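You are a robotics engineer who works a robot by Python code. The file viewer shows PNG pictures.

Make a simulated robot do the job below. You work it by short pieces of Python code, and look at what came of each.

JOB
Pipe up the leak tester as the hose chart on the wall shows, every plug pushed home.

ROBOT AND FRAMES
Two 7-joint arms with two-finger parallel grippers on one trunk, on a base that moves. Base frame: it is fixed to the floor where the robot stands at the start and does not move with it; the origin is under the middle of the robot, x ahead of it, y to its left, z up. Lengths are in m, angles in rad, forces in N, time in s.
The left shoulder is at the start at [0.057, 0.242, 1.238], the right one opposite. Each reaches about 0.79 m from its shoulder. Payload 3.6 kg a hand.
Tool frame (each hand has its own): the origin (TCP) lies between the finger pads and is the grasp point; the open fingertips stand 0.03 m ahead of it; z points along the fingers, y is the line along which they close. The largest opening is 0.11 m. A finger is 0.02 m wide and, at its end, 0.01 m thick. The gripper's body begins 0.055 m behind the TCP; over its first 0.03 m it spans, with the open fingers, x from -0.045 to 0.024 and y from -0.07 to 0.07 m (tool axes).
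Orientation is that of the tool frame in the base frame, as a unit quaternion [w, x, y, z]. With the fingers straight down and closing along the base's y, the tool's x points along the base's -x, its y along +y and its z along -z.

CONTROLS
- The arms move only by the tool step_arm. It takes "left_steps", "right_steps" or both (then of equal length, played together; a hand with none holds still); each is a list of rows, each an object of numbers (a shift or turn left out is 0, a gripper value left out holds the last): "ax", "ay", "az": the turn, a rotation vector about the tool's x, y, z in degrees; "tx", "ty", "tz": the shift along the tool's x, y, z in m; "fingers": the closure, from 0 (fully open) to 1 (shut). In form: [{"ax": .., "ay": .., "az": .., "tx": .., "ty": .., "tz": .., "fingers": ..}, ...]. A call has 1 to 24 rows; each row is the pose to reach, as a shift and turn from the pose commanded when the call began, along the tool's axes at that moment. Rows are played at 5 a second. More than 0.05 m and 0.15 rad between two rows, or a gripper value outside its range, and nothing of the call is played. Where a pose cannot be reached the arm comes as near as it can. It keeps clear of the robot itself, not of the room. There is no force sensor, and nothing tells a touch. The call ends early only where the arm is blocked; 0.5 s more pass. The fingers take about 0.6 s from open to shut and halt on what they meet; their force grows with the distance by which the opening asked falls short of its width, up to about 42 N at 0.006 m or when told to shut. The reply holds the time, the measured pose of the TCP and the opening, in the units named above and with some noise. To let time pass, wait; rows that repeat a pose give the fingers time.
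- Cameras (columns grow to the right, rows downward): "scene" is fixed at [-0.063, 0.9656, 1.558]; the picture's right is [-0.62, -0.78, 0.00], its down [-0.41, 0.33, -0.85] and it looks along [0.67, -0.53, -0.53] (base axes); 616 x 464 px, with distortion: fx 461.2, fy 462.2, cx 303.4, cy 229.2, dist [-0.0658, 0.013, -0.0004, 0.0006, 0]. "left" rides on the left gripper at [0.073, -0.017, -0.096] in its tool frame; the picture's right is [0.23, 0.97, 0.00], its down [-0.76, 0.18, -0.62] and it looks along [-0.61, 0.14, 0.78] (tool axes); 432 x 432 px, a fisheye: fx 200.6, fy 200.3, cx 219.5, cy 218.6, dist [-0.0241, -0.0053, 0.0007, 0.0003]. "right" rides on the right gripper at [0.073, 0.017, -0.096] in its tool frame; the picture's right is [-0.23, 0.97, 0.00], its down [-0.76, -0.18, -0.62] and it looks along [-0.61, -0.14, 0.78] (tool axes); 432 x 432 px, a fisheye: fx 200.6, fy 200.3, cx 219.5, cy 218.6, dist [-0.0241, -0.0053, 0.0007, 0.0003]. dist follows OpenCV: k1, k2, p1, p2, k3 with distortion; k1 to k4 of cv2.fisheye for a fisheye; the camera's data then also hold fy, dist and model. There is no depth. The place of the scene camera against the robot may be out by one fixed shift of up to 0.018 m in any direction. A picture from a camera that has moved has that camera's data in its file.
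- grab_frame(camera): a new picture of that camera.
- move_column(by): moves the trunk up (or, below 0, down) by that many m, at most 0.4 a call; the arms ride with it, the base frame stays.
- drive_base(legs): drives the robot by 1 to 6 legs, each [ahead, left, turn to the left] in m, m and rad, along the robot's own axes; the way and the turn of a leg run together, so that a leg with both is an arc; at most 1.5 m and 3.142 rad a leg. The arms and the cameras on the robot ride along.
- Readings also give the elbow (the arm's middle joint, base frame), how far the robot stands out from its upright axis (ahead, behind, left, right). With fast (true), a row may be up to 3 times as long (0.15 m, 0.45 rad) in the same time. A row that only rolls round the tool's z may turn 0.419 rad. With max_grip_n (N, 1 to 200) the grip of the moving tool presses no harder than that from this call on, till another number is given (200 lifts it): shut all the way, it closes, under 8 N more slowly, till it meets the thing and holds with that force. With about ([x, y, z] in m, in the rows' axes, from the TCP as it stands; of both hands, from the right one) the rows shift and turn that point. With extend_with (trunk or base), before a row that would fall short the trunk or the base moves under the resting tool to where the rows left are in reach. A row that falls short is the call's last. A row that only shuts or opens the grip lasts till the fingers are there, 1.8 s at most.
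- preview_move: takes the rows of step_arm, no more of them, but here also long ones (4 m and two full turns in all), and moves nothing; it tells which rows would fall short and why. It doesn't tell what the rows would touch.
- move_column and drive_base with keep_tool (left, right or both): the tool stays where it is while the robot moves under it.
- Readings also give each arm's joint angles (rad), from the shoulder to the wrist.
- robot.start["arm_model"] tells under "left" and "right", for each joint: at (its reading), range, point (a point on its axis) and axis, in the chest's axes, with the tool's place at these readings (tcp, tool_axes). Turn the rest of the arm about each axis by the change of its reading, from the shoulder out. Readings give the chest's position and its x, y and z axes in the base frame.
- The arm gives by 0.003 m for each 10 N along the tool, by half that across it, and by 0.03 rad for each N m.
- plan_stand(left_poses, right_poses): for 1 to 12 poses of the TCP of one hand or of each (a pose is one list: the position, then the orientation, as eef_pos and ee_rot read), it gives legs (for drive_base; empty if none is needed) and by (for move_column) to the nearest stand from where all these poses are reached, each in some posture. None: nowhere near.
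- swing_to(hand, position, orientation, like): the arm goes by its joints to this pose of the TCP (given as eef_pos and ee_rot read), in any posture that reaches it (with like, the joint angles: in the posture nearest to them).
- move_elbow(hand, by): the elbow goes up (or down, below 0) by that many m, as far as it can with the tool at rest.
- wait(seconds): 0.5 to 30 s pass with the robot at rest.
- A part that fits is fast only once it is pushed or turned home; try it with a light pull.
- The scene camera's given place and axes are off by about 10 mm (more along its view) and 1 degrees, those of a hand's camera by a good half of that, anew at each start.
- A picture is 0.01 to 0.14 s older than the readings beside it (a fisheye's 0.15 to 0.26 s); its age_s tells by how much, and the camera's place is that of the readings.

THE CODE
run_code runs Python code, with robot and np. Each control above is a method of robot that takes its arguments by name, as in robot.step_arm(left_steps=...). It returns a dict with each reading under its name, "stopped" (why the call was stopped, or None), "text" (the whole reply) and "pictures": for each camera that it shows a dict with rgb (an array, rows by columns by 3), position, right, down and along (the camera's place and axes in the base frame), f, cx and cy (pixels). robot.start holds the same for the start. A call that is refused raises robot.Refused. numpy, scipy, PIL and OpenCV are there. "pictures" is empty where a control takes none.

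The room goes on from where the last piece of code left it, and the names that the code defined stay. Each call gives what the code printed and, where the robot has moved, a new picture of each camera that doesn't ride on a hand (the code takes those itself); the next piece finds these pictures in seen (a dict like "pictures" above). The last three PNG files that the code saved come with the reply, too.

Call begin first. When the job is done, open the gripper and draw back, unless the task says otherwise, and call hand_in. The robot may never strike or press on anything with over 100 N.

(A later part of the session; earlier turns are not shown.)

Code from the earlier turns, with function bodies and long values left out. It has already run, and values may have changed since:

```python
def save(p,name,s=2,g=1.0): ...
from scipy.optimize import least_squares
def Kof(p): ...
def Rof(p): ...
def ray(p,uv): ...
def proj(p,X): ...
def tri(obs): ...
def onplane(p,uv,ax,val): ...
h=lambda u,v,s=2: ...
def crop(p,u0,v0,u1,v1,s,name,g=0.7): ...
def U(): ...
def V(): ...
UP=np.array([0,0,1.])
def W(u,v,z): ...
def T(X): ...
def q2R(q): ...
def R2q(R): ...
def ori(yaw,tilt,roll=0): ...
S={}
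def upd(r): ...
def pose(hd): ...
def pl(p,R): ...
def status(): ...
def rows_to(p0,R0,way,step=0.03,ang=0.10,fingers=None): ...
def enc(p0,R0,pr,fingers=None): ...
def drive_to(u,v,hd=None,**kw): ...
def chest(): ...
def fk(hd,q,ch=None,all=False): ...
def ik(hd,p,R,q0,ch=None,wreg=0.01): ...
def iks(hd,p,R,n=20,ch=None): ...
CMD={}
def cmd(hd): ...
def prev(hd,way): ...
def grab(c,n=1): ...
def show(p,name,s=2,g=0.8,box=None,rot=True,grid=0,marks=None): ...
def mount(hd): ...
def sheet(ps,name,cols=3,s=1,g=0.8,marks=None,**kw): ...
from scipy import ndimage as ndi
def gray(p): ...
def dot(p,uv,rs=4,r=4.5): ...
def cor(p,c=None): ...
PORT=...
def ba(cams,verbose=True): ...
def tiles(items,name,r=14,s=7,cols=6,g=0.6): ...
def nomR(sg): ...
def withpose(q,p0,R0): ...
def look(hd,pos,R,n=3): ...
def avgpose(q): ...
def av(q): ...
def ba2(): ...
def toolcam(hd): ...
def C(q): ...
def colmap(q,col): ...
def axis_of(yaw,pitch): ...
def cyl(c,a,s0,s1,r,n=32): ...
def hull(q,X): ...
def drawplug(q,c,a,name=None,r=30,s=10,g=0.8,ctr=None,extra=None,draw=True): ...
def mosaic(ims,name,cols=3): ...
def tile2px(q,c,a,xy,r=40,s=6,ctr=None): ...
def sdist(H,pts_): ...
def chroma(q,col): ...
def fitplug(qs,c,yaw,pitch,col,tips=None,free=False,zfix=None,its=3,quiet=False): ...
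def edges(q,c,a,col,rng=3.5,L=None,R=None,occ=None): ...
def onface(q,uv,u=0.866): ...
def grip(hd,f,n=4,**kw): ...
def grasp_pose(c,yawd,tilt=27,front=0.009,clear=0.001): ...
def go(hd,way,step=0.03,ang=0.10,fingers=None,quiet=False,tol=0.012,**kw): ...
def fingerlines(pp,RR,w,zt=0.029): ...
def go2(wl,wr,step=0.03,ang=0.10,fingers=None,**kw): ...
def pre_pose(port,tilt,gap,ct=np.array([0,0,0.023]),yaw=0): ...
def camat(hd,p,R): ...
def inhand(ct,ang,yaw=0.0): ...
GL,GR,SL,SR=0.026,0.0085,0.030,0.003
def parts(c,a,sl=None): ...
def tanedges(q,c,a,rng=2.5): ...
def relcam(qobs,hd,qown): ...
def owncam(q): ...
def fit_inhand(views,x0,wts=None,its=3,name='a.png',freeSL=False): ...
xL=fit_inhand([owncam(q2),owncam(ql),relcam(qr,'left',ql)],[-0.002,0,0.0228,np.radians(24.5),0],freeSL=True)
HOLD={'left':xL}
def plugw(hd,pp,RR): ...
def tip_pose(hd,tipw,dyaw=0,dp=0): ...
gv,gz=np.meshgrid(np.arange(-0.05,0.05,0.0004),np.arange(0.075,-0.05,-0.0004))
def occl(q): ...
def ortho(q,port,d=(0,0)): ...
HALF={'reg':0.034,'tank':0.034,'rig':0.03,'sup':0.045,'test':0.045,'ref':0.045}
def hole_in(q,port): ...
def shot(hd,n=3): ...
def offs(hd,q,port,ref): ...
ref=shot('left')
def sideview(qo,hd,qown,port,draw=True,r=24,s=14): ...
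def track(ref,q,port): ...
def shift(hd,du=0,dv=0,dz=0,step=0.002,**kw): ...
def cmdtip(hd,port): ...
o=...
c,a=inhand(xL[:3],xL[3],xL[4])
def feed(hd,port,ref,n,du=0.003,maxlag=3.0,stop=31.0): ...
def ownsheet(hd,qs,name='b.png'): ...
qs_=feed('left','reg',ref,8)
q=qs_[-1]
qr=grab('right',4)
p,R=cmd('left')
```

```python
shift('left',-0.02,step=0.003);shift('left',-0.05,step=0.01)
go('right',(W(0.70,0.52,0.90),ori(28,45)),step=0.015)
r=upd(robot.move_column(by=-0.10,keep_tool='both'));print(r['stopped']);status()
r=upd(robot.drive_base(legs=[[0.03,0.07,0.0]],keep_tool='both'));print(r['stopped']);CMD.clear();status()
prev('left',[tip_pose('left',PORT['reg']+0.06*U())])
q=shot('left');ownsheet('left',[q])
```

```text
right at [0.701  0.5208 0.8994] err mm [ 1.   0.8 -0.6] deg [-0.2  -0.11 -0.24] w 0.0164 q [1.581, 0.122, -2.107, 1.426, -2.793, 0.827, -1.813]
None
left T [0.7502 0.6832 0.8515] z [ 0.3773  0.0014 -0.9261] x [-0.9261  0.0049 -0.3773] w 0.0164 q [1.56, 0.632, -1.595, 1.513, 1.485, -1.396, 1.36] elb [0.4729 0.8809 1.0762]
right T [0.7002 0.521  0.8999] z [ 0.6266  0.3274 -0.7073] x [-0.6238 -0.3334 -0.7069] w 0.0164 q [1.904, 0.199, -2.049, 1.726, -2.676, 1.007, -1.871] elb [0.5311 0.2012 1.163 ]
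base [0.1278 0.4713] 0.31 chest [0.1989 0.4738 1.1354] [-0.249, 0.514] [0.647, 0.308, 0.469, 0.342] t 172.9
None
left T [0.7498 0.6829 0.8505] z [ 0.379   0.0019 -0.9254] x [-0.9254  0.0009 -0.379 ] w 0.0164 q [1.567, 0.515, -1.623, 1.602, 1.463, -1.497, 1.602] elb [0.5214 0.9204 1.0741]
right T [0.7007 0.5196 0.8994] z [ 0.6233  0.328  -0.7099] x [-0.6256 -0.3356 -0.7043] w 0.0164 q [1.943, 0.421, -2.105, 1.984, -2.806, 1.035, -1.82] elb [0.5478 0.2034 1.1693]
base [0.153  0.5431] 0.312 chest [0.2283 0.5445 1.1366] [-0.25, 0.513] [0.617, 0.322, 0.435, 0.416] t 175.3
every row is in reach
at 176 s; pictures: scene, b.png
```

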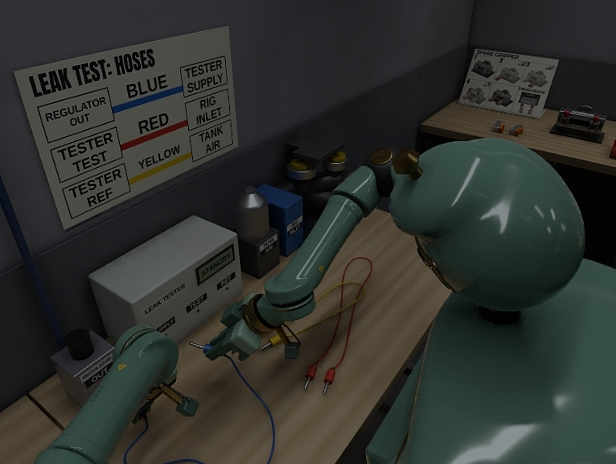

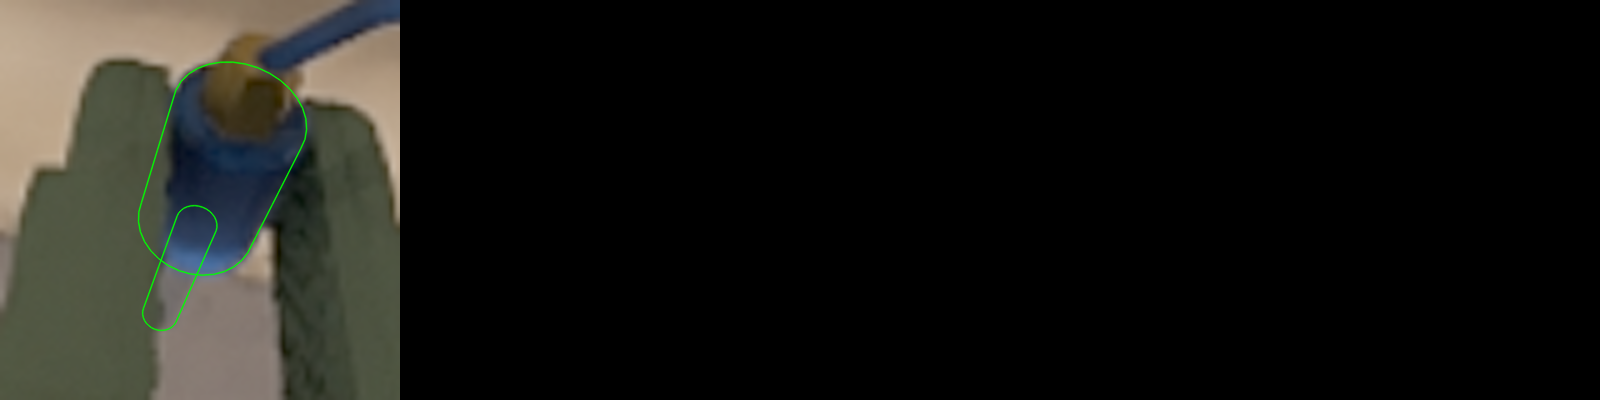

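```python
def align(hd,port,ref,gap=0.003,n=5):
    go(hd,tip_pose(hd,PORT[port]-(gap+0.002)*U()),step=0.005,quiet=True);q=shot(hd);o,im=offs(hd,q,port,ref)
    for i in range(n):
        if np.abs(o[1:]).max()<0.0004 and i>0:break
        shift(hd,(-gap-o[0])*0.7,-o[1]*0.8,-o[2]*0.8);q=shot(hd);print('cmd',cmdtip(hd,port),end='');o,im=offs(hd,q,port,ref)
    return q,o
go2(tip_pose('left',PORT['reg']-0.03*U()-0.011*V()),(W(0.765,0.545,0.885),ori(28,48)),step=0.015)
go('left',tip_pose('left',PORT['reg']-0.012*U()-0.011*V()),step=0.01);ref=shot('left');print(T(hole_in(ref,'reg')[0]-PORT['reg']))
q,o=align('left','reg',ref)
assert np.abs(o[1:]).max()<0.0007
qs_=feed('left','reg',ref,9,stop=25);q=qs_[-1]
qr=grab('right',4)
mosaic([sideview(qr,'left',q,'reg'),sideview(qr,'left',q,'reg',False)],'a.png',2);ownsheet('left',qs_[-8:])
```

```text
go2 ok 0.0164 0.0164 177.3
left at [0.7991 0.6708 0.852 ] err mm [-0.5 -1.1  0.2] deg [ 0.12  0.11 -0.06] w 0.0164 q [1.56, 0.384, -1.581, 1.326, 1.489, -1.449, 1.429]
[-0.     -0.      0.0011]
  tip-hole mm [-5.51  0.27 -0.15] axis deg [-0.08 -0.09] | hole-map [ 0.   -0.37  0.67] n 791 e 0.19
cmd [-3.24 -0.21  0.12]  tip-hole mm [-3.86 -1.    0.23] axis deg [-0.08 -0.11] | hole-map [ 0.   -0.91  0.49] n 1097 e 0.18
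cmd [-2.64  0.58 -0.07]  tip-hole mm [-1.95  0.61 -0.96] axis deg [-0.1  -0.08] | hole-map [0.   0.13 0.71] n 749 e 0.1
cmd [-3.37  0.1   0.7 ]  tip-hole mm [-2.56 -0.05  0.34] axis deg [-0.13 -0.18] | hole-map [-0.   -0.6   0.24] n 950 e 0.13
cmd [-0.37  0.1   0.7 ] w 0.0164  tip-hole mm [-0.46  0.    0.57] axis deg [-0.14 -0.21] | hole-map [0.   0.52 0.69] n 834 e 0.14
cmd [2.63 0.1  0.7 ] w 0.0164  tip-hole mm [ 2.76 -0.25  0.09] axis deg [-0.13 -0.27] | hole-map [ 0.   -0.4   0.78] n 1040 e 0.15
cmd [5.63 0.1  0.7 ] w 0.0164  tip-hole mm [ 4.95  0.07 -0.24] axis deg [-0.13 -0.31] | hole-map [-0.   -0.23  0.64] n 1022 e 0.1
cmd [8.63 0.1  0.7 ] w 0.0164  tip-hole mm [ 7.28 -0.16  0.07] axis deg [-0.08 -0.43] | hole-map [-0.   -0.26  0.6 ] n 1098 e 0.11
cmd [11.63  0.1   0.7 ] w 0.0164  tip-hole mm [ 9.65 -0.13 -0.04] axis deg [-0.19 -0.42] | hole-map [-0.   -0.06  0.06] n 1075 e 0.16
cmd [14.63  0.1   0.7 ] w 0.0164  tip-hole mm [13.13 -0.09 -0.31] axis deg [-0.21 -0.37] | hole-map [-0.    0.28 -0.1 ] n 1071 e 0.15
cmd [17.63  0.1   0.7 ] w 0.0164  tip-hole mm [16.42  0.04 -0.45] axis deg [-0.21 -0.37] | hole-map [-0.    0.12  0.3 ] n 1123 e 0.16
cmd [20.63  0.1   0.7 ] w 0.0164  tip-hole mm [17.3  -0.09 -0.25] axis deg [-0.15 -0.63] | hole-map [ 0.   -0.18  0.18] n 1181 e 0.14
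at 193 s; pictures: scene, a.png, b.png
```

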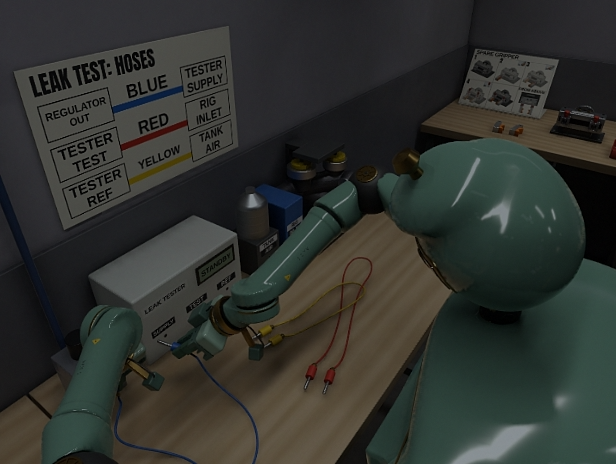

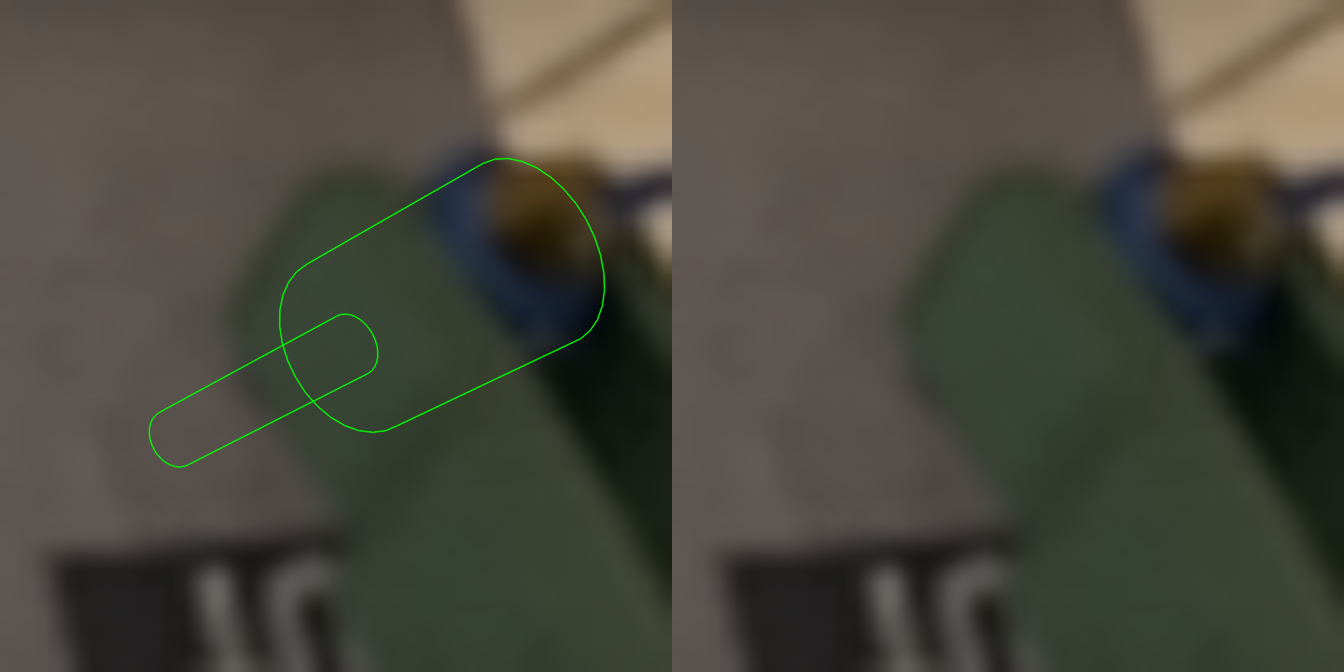

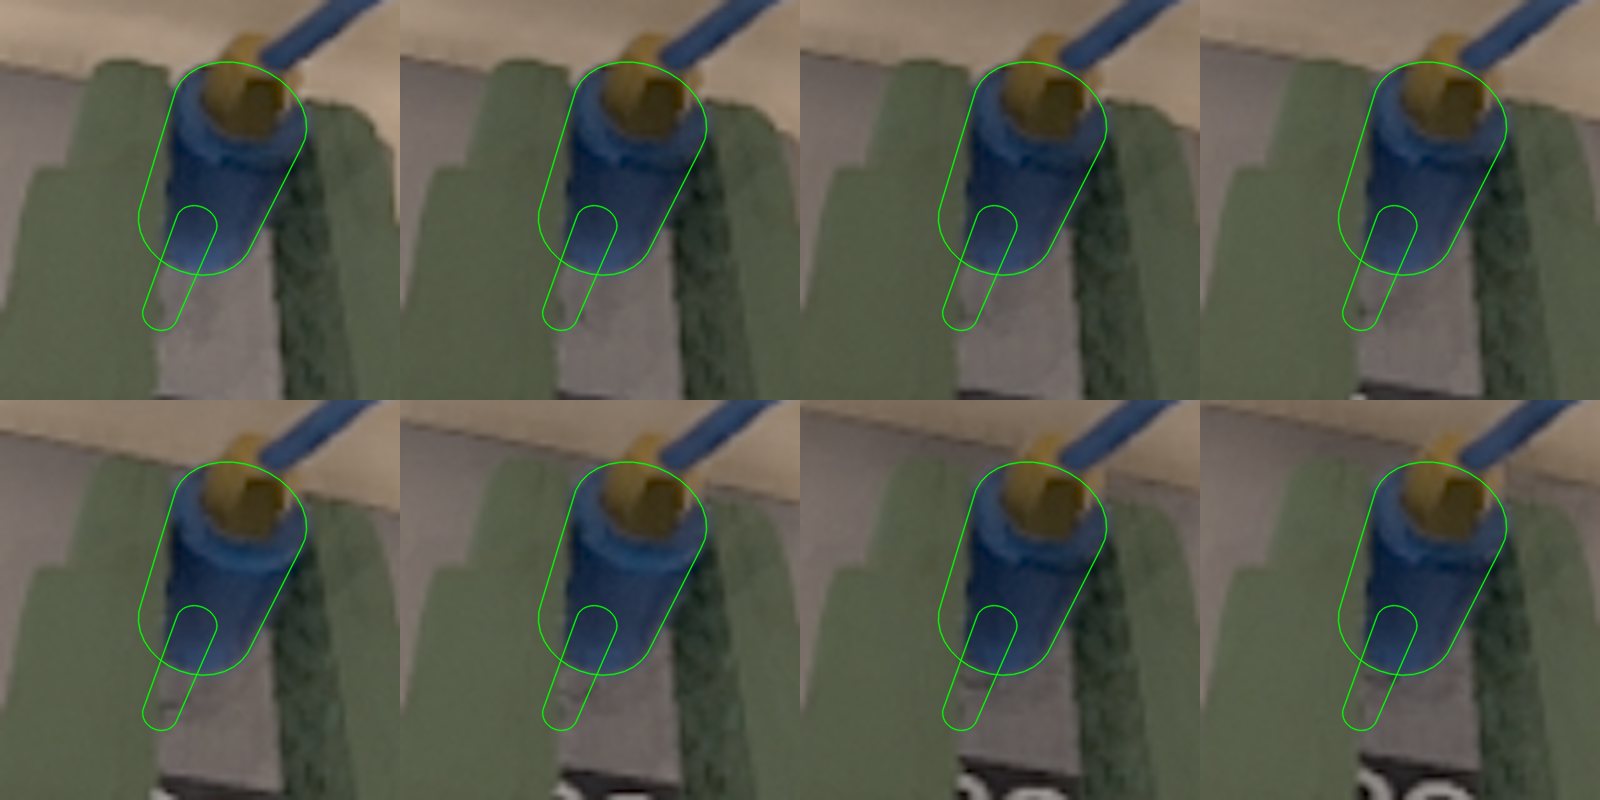

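```python
grip('left',1.0,n=2,max_grip_n=200)
qs_=feed('left','reg',ref,8,du=0.002,maxlag=6.0,stop=37);q=qs_[-1]
qr=grab('right',4)
mosaic([sideview(qr,'left',q,'reg'),sideview(qr,'left',q,'reg',False)],'a.png',2);ownsheet('left',qs_[-8:])
```

```text
left w 0.0162 None
cmd [22.63  0.1   0.7 ] w 0.0162  tip-hole mm [18.14 -0.21 -0.13] axis deg [-0.11 -0.74] | hole-map [0.   0.08 0.29] n 1143 e 0.15
cmd [24.63  0.1   0.7 ] w 0.0162  tip-hole mm [19.07 -0.1  -0.22] axis deg [-0.09 -0.85] | hole-map [0.   0.2  0.77] n 1115 e 0.13
cmd [26.63  0.1   0.7 ] w 0.0162  tip-hole mm [23.2  0.  -0.6] axis deg [-0.23 -0.7 ] | hole-map [-0.    0.25  1.1 ] n 1089 e 0.17
cmd [28.63  0.1   0.7 ] w 0.0162  tip-hole mm [24.44  0.03 -0.58] axis deg [-0.1  -0.71] | hole-map [ 0.   -0.46  1.01] n 1044 e 0.17
cmd [30.63  0.1   0.7 ] w 0.0162  tip-hole mm [26.17 -0.1  -0.29] axis deg [-0.12 -0.76] | hole-map [ 0.   -0.05  0.56] n 981 e 0.14
cmd [32.63  0.1   0.7 ] w 0.0162  tip-hole mm [28.12 -0.1  -0.43] axis deg [-0.21 -0.73] | hole-map [ 0.   -0.61  0.65] n 905 e 0.14
cmd [34.63  0.1   0.7 ] w 0.0162  tip-hole mm [30.09 -0.06 -0.44] axis deg [-0.12 -0.63] | hole-map [-0.   -0.58  0.51] n 810 e 0.12
cmd [36.63  0.1   0.7 ] w 0.0162  tip-hole mm [29.75 -0.12 -0.32] axis deg [-0.16 -0.94] | hole-map [ 0.   -0.03  0.57] n 785 e 0.12
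at 202 s; pictures: scene, a.png, b.png
```

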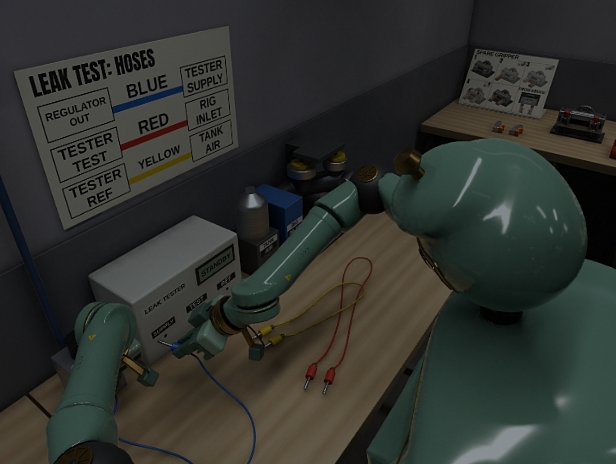

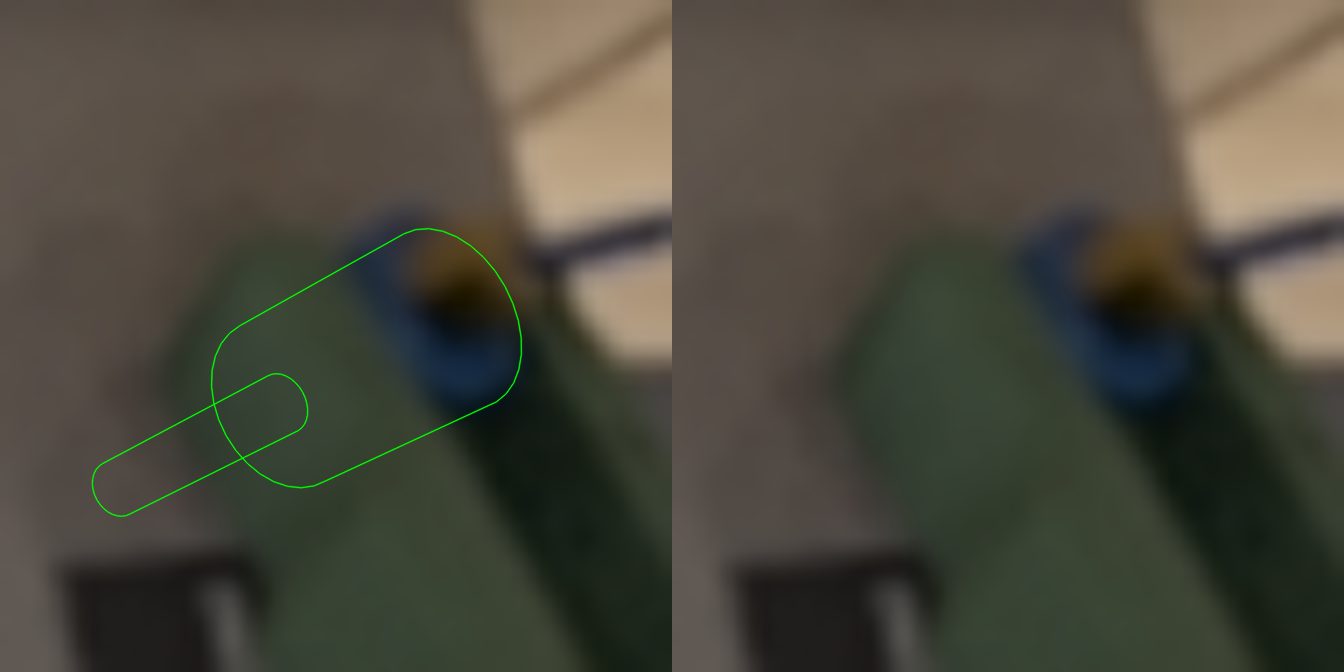

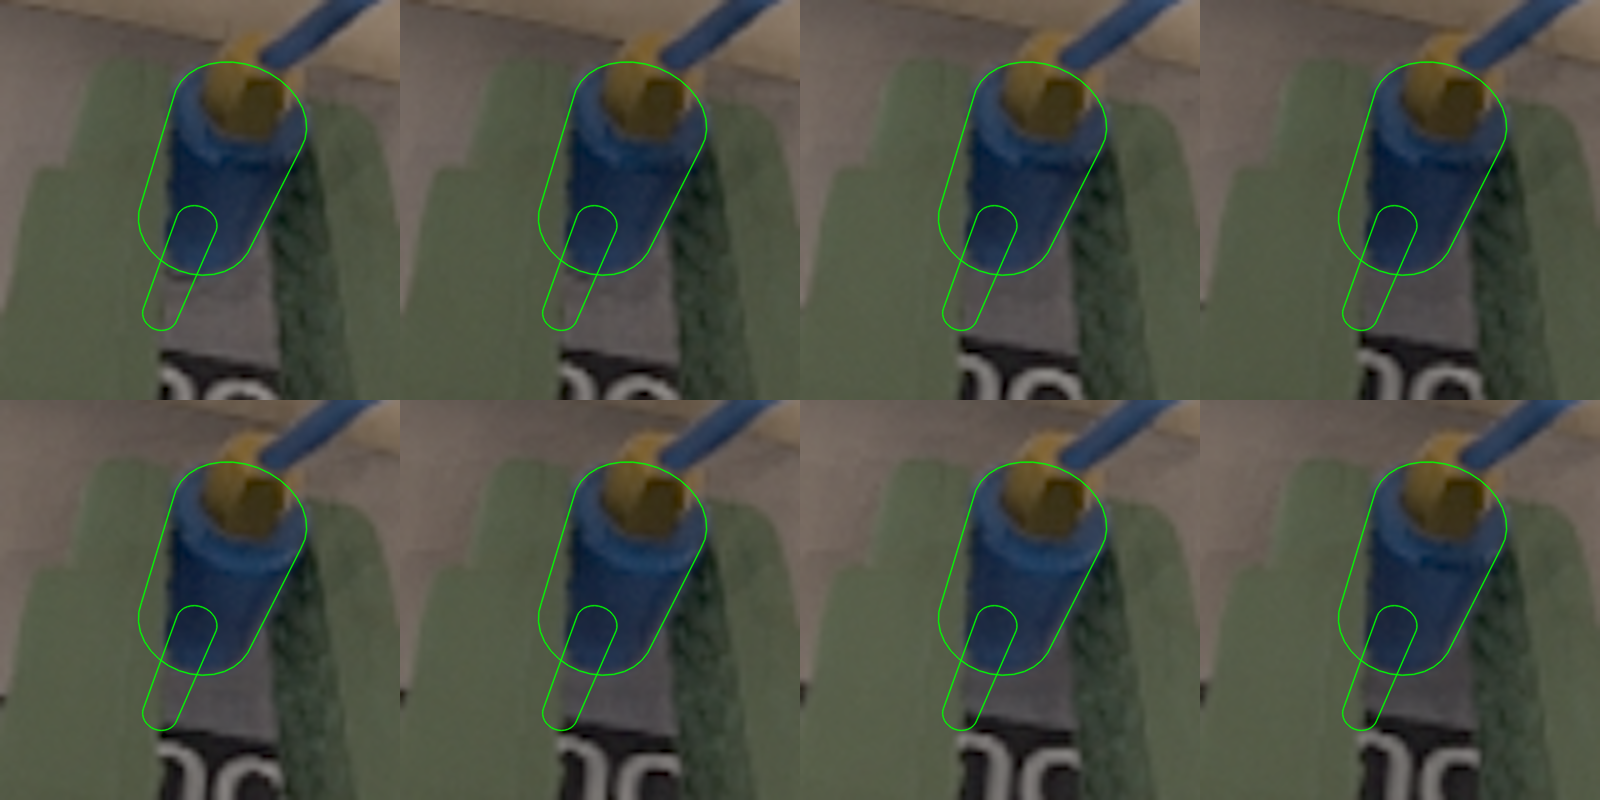

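```python
qs_=feed('left','reg',ref,1,du=0.002,maxlag=9.0,stop=39)
def totip(hd,port,depth,ref):
    shift(hd,(depth-cmdtip(hd,port)[0])/1000);q=shot(hd,2);print('cmd',cmdtip(hd,port),end='');o,im=offs(hd,q,port,ref);return q
for d in(30,27.5,30):qs_.append(totip('left','reg',d,ref))
ownsheet('left',qs_)
```

```text
cmd [38.63  0.1   0.7 ] w 0.0162  tip-hole mm [29.64 -0.2  -0.4 ] axis deg [-0.24 -1.22] | hole-map [ 0.   -0.33  0.24] n 796 e 0.12
cmd [30.   0.1  0.7]  tip-hole mm [29.02 -0.2   0.14] axis deg [-0.16 -0.16] | hole-map [-0.   -0.4  -0.59] n 877 e 0.15
cmd [27.5  0.1  0.7]  tip-hole mm [29.37 -0.19  0.05] axis deg [-0.24  0.08] | hole-map [-0.   -0.37  0.11] n 891 e 0.14
cmd [30.   0.1  0.7]  tip-hole mm [29.38 -0.16  0.  ] axis deg [-0.2 -0. ] | hole-map [ 0.   -0.37  0.14] n 867 e 0.15
at 207 s; pictures: scene, b.png
```

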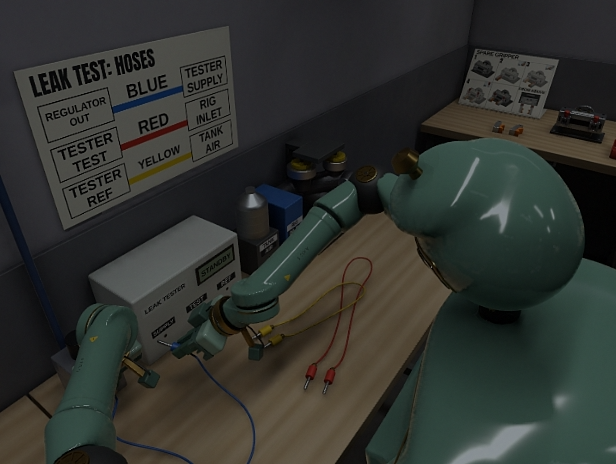

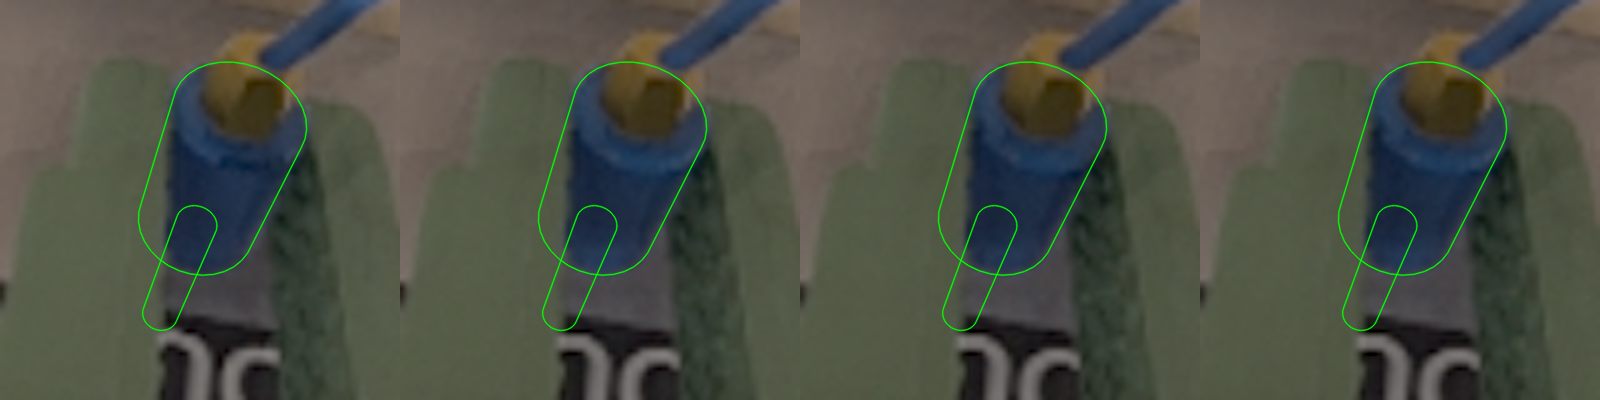

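```python
def release(hd,f=0.68):
    grip(hd,f);p,R=cmd(hd)
    go(hd,[(p+0.03*UP-0.015*U(),R),(p+0.06*UP-0.07*U(),R)],step=0.012,quiet=True)
    HOLD.pop(hd,None)
release('left')
go('right',(W(0.72,0.50,0.90),ori(20,40)),step=0.015)
wl=(W(0.775,0.745,0.90),ori(-65,35));prev('left',[wl])
go('left',wl,fingers=0.3);q=shot('left',4);status()
def seatview(q,port,depth=0.030,r=36,s=10,draw=True):
    return drawplug(C(q),PORT[port]+U()*(depth-SL-GL/2),U(),r=r,s=s,g=0.7,draw=draw)
mosaic([seatview(q,'reg'),seatview(q,'reg',draw=False)],'a.png',2);show(q,'l.png',2,0.7)
```

```text
left w 0.0356 None
right at [0.7199 0.503  0.9007] err mm [-0.1  3.   0.7] deg [0.09 0.29 0.22] w 0.0164 q [1.974, 0.407, -2.105, 1.902, -2.623, 1.059, -1.866]
every row is in reach
left at [0.7736 0.7442 0.9001] err mm [-1.4 -0.8  0.1] deg [-0.26 -0.11 -0.39] w 0.0766 q [1.407, 0.749, -1.244, 1.415, 1.995, -1.274, -0.267]
left T [0.7735 0.7444 0.9001] z [ 0.2424 -0.521  -0.8184] x [-0.3423  0.7434 -0.5746] w 0.0766 q [1.408, 0.749, -1.244, 1.415, 1.993, -1.274, -0.264] elb [0.4732 0.984  1.0564]
right T [0.72   0.5029 0.9009] z [ 0.6004  0.2239 -0.7677] x [-0.7204 -0.2654 -0.6408] w 0.0164 q [1.974, 0.407, -2.105, 1.902, -2.623, 1.059, -1.866] elb [0.5442 0.2083 1.1796]
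base [0.1529 0.5431] 0.312 chest [0.2276 0.544  1.1369] [-0.25, 0.513] [0.675, 0.322, 0.508, 0.412] t 215.1
at 215 s; pictures: scene, a.png, l.png
```

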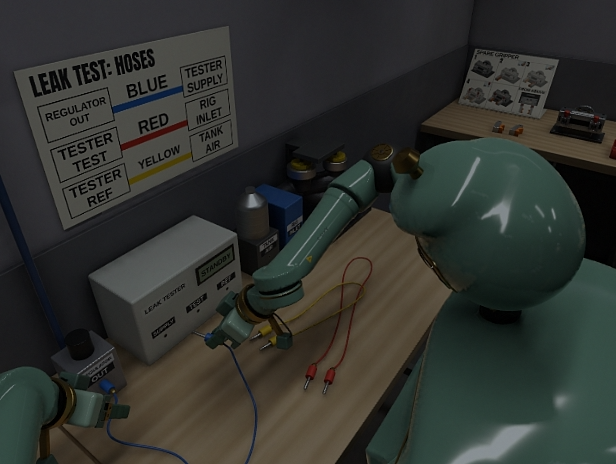

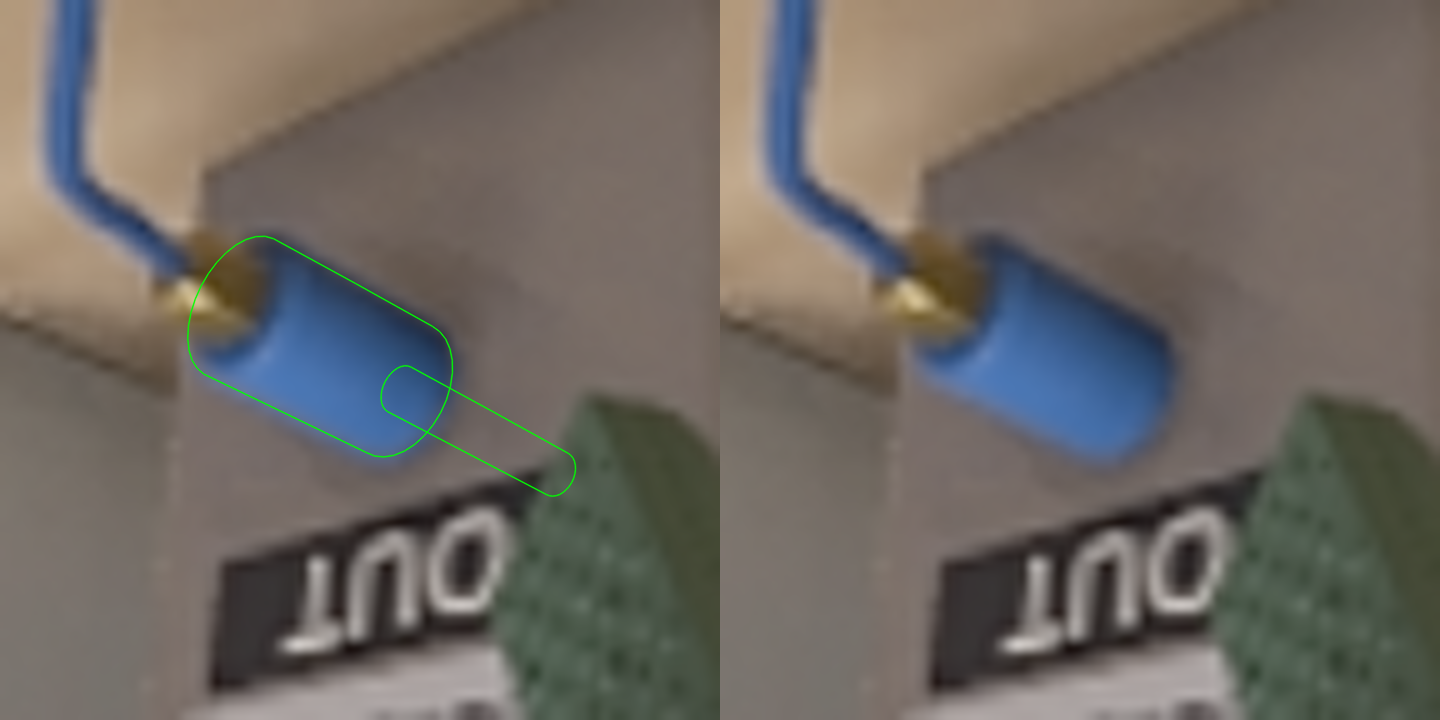

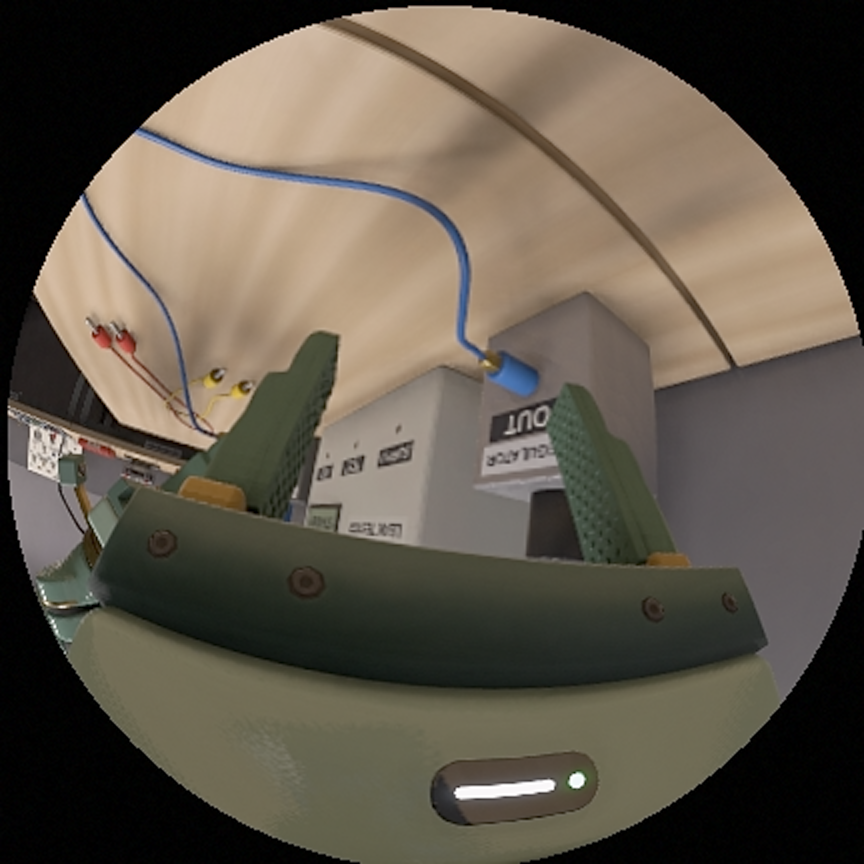

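```python
wl=(W(0.725,0.625,0.915),ori(-38,50));wr=(W(0.695,0.50,0.865),ori(35,30))
prev('left',[wl]);prev('right',[wr])
go('right',wr,step=0.015);go('left',wl,step=0.02,fingers=0.6);upd(robot.wait(seconds=0.6))
ql=grab('left',4);qr=grab('right',4)
xR=fit_inhand([owncam(qr),relcam(ql,'right',qr)],[-0.002,0,0.026,np.radians(27),0]);print(S['right_width'])
```

```text
every row is in reach
every row is in reach
right at [0.6964 0.5015 0.8642] err mm [ 1.4  1.5 -0.8] deg [ 0.06 -0.23  0.  ] w 0.0164 q [1.969, 0.407, -2.164, 1.862, -2.321, 0.846, -2.194]
left at [0.7237 0.6237 0.9156] err mm [-1.3 -1.3  0.6] deg [ 0.06  0.26 -0.08] w 0.0435 q [1.286, 0.689, -1.286, 1.948, 1.03, -1.084, 0.937]
c [-0.0008  0.0001  0.0277] ang 27.85 yaw -0.2 SL 0.03 tip [-0.0388 -0.0001  0.0478] n [(19, 9), (29, 75)] res 0.34
0.0164
at 219 s; pictures: scene, a.png
```

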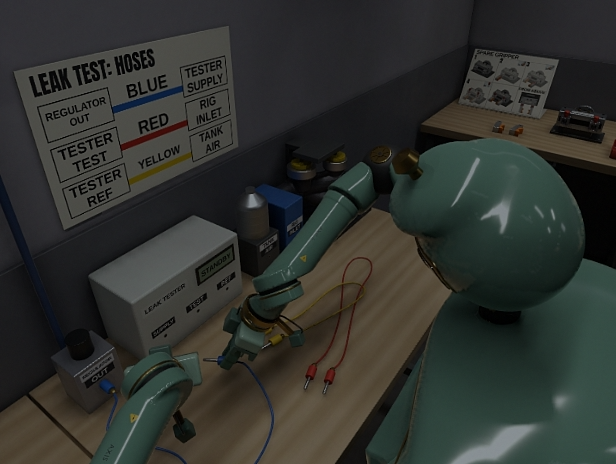

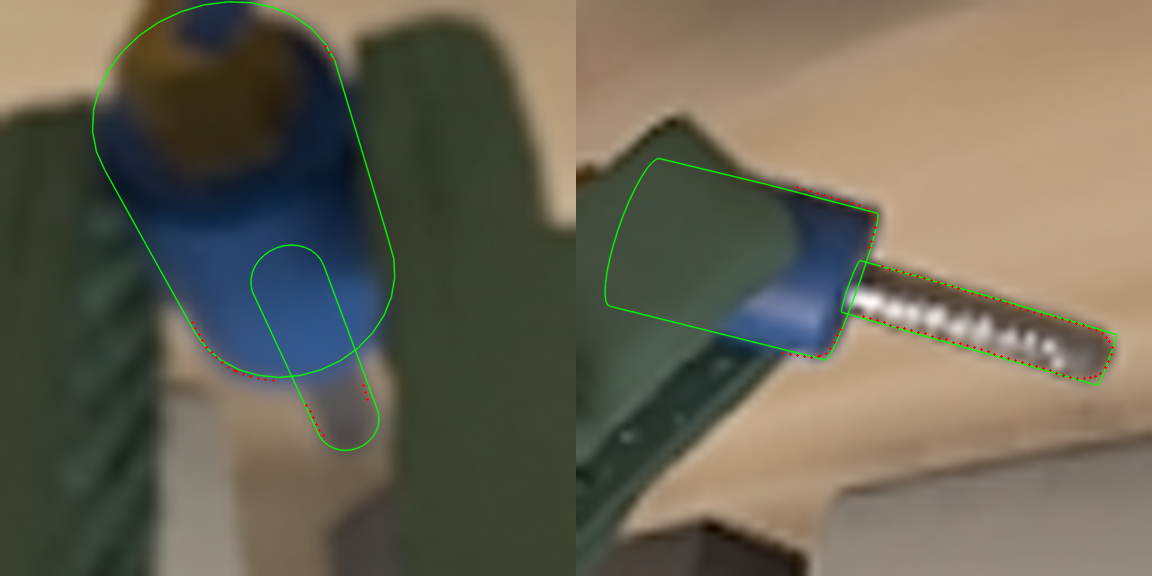

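```python
go2((W(0.70,0.68,0.915),ori(-45,45)),(W(0.68,0.52,0.86),ori(10,15)),step=0.015);qo=shot('right',4)
xR=fit_inhand([owncam(qo),owncam(qr),relcam(ql,'right',qr)],xR,wts=[1.5,1,0.7],name='c.png');HOLD['right']=xR
wl=(W(0.775,0.668,0.90),ori(-42,45));prev('left',[wl]);prev('right',[tip_pose('right',PORT['sup']+0.05*U())])
go2(wl,tip_pose('right',PORT['sup']-0.04*U()+0.008*V()),step=0.015)
go('right',tip_pose('right',PORT['sup']-0.012*U()+0.008*V()),step=0.01);ref=shot('right');print(T(hole_in(ref,'sup')[0]-PORT['sup']),hole_in(ref,'sup')[1])
q,o=align('right','sup',ref)
ql=grab('left',4)
mosaic([sideview(ql,'right',q,'sup'),sideview(ql,'right',q,'sup',False)],'a.png',2)
c,a=inhand(xR[:3],xR[3],xR[4]);mosaic([drawplug(owncam(z),c,a,r=36,s=9,g=0.7,ctr=(222,218),draw=d) for z,d in((ref,0),(q,0),(q,1))],'b.png',3)
```

```text
go2 ok 0.0435 0.0167 220.3
c [-0.0013  0.0005  0.0274] ang 28.61 yaw -0.67 SL 0.03 tip [-0.0391 -0.      0.048 ] n [(21, 21), (20, 10), (30, 75)] res 0.38
every row is in reach
every row is in reach
go2 ok 0.0435 0.0169 222.6
right at [0.7973 0.5371 0.8539] err mm [0.6 1.9 0.4] deg [-0.13  0.05 -0.04] w 0.0169 q [1.861, 0.054, -2.128, 1.239, -2.131, 1.084, -2.033]
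[-0.      0.0001 -0.0004] 0.8522091782283886
  tip-hole mm [-5.07  0.84  0.27] axis deg [0.01 0.01] | hole-map [-0.   -0.92  0.84] n 1072 e 0.1
cmd [-3.55 -0.67 -0.21]  tip-hole mm [-3.57  0.92 -0.21] axis deg [-0.02 -0.03] | hole-map [-0.    0.3  -0.32] n 1276 e 0.11
cmd [-3.16 -1.41 -0.04]  tip-hole mm [-2.77  0.4   0.01] axis deg [-0.    0.04] | hole-map [-0.   -0.17 -0.6 ] n 1133 e 0.11
at 228 s; pictures: scene, c.png, a.png, b.png
```

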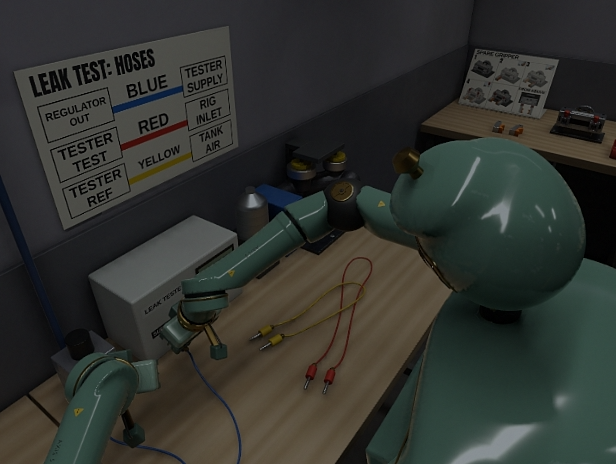

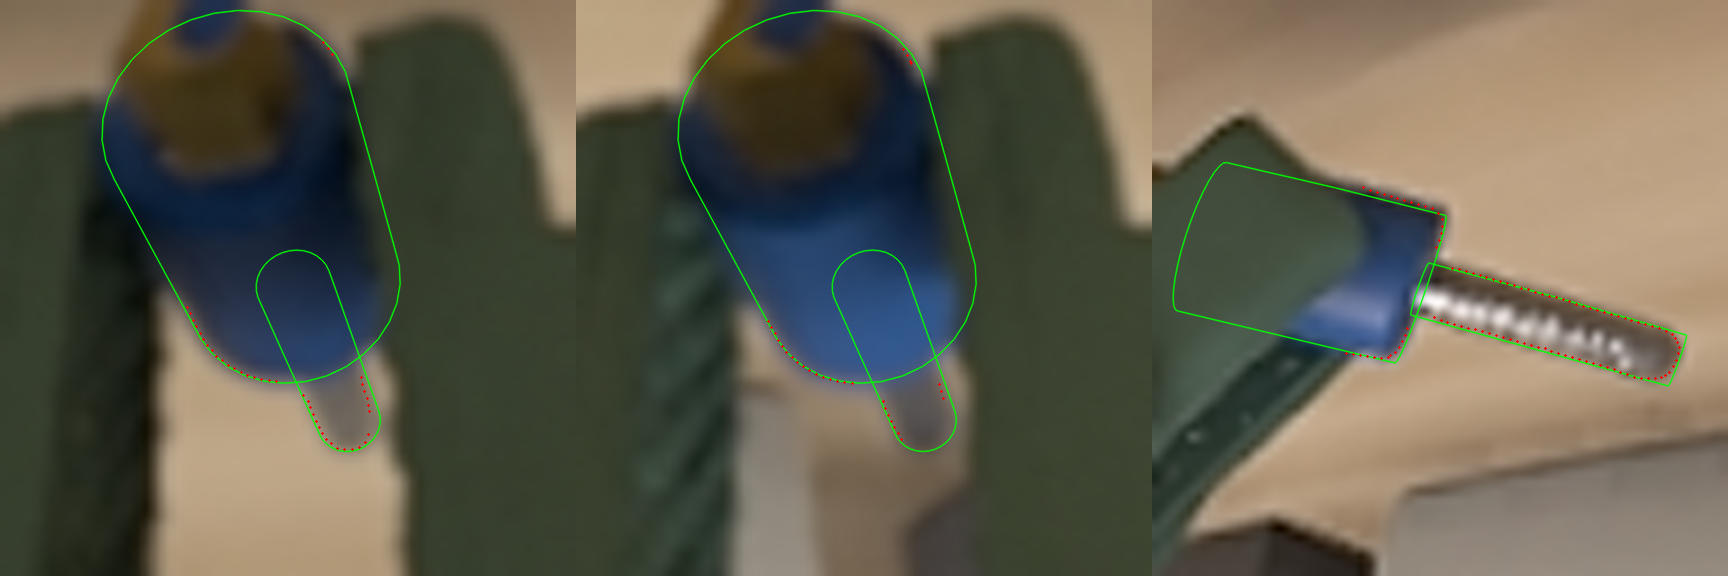

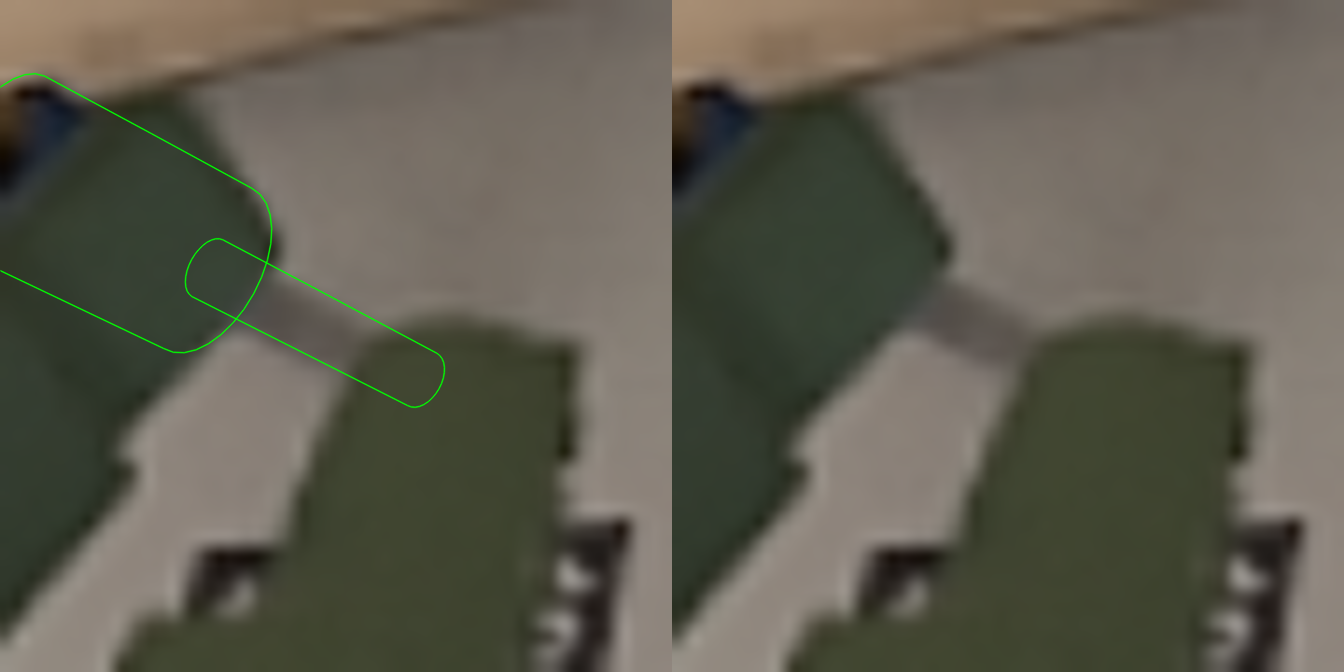

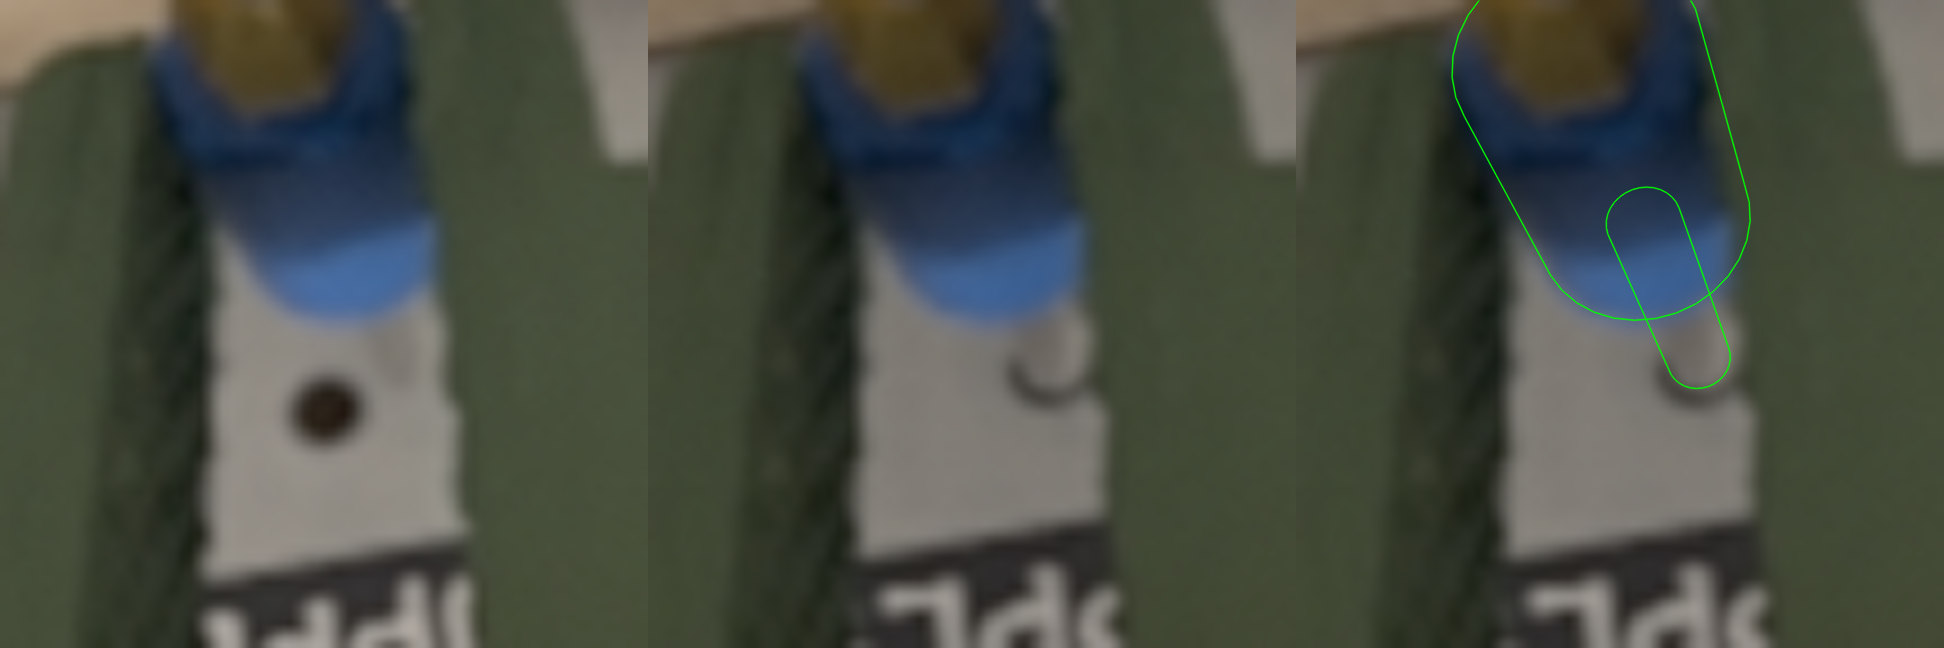

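```python
grip('left',0.15)
shift('right',0,-0.0003,0)
qs_=feed('right','sup',ref,8,stop=19);q=qs_[-1]
ql=grab('left',4)
mosaic([sideview(ql,'right',q,'sup'),sideview(ql,'right',q,'sup',False)],'a.png',2);ownsheet('right',qs_[-4:])
```

```text
left w 0.0938 None
cmd [-0.16 -1.71 -0.04] w 0.0169  tip-hole mm [ 0.03 -0.47  0.02] axis deg [-0.02  0.02] | hole-map [-0.    0.27  0.39] n 1161 e 0.11
cmd [ 2.84 -1.71 -0.04] w 0.0169  tip-hole mm [ 3.37 -0.44 -0.3 ] axis deg [-0.04 -0.  ] | hole-map [-0.   -0.56  0.16] n 1068 e 0.1
cmd [ 5.84 -1.71 -0.04] w 0.0169  tip-hole mm [ 6.82 -0.35 -0.34] axis deg [-0.03 -0.01] | hole-map [-0.   -0.34 -0.16] n 1112 e 0.09
cmd [ 8.84 -1.71 -0.04] w 0.0169  tip-hole mm [ 9.08 -0.54 -0.57] axis deg [-0.07 -0.06] | hole-map [-0.   -0.93  0.75] n 1028 e 0.11
cmd [11.84 -1.71 -0.04] w 0.0169  tip-hole mm [10.37 -0.37 -0.41] axis deg [ 0.05 -0.34] | hole-map [-0.   -0.04  0.01] n 1170 e 0.13
cmd [14.84 -1.71 -0.04] w 0.0169  tip-hole mm [13.74 -0.43 -0.41] axis deg [-0.19 -0.27] | hole-map [-0.    0.36  0.15] n 1253 e 0.17
cmd [17.84 -1.71 -0.04] w 0.0169  tip-hole mm [15.95 -0.29 -0.3 ] axis deg [-0.1  -0.35] | hole-map [-0.    0.   -0.18] n 1214 e 0.11
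at 238 s; pictures: scene, a.png, b.png
```

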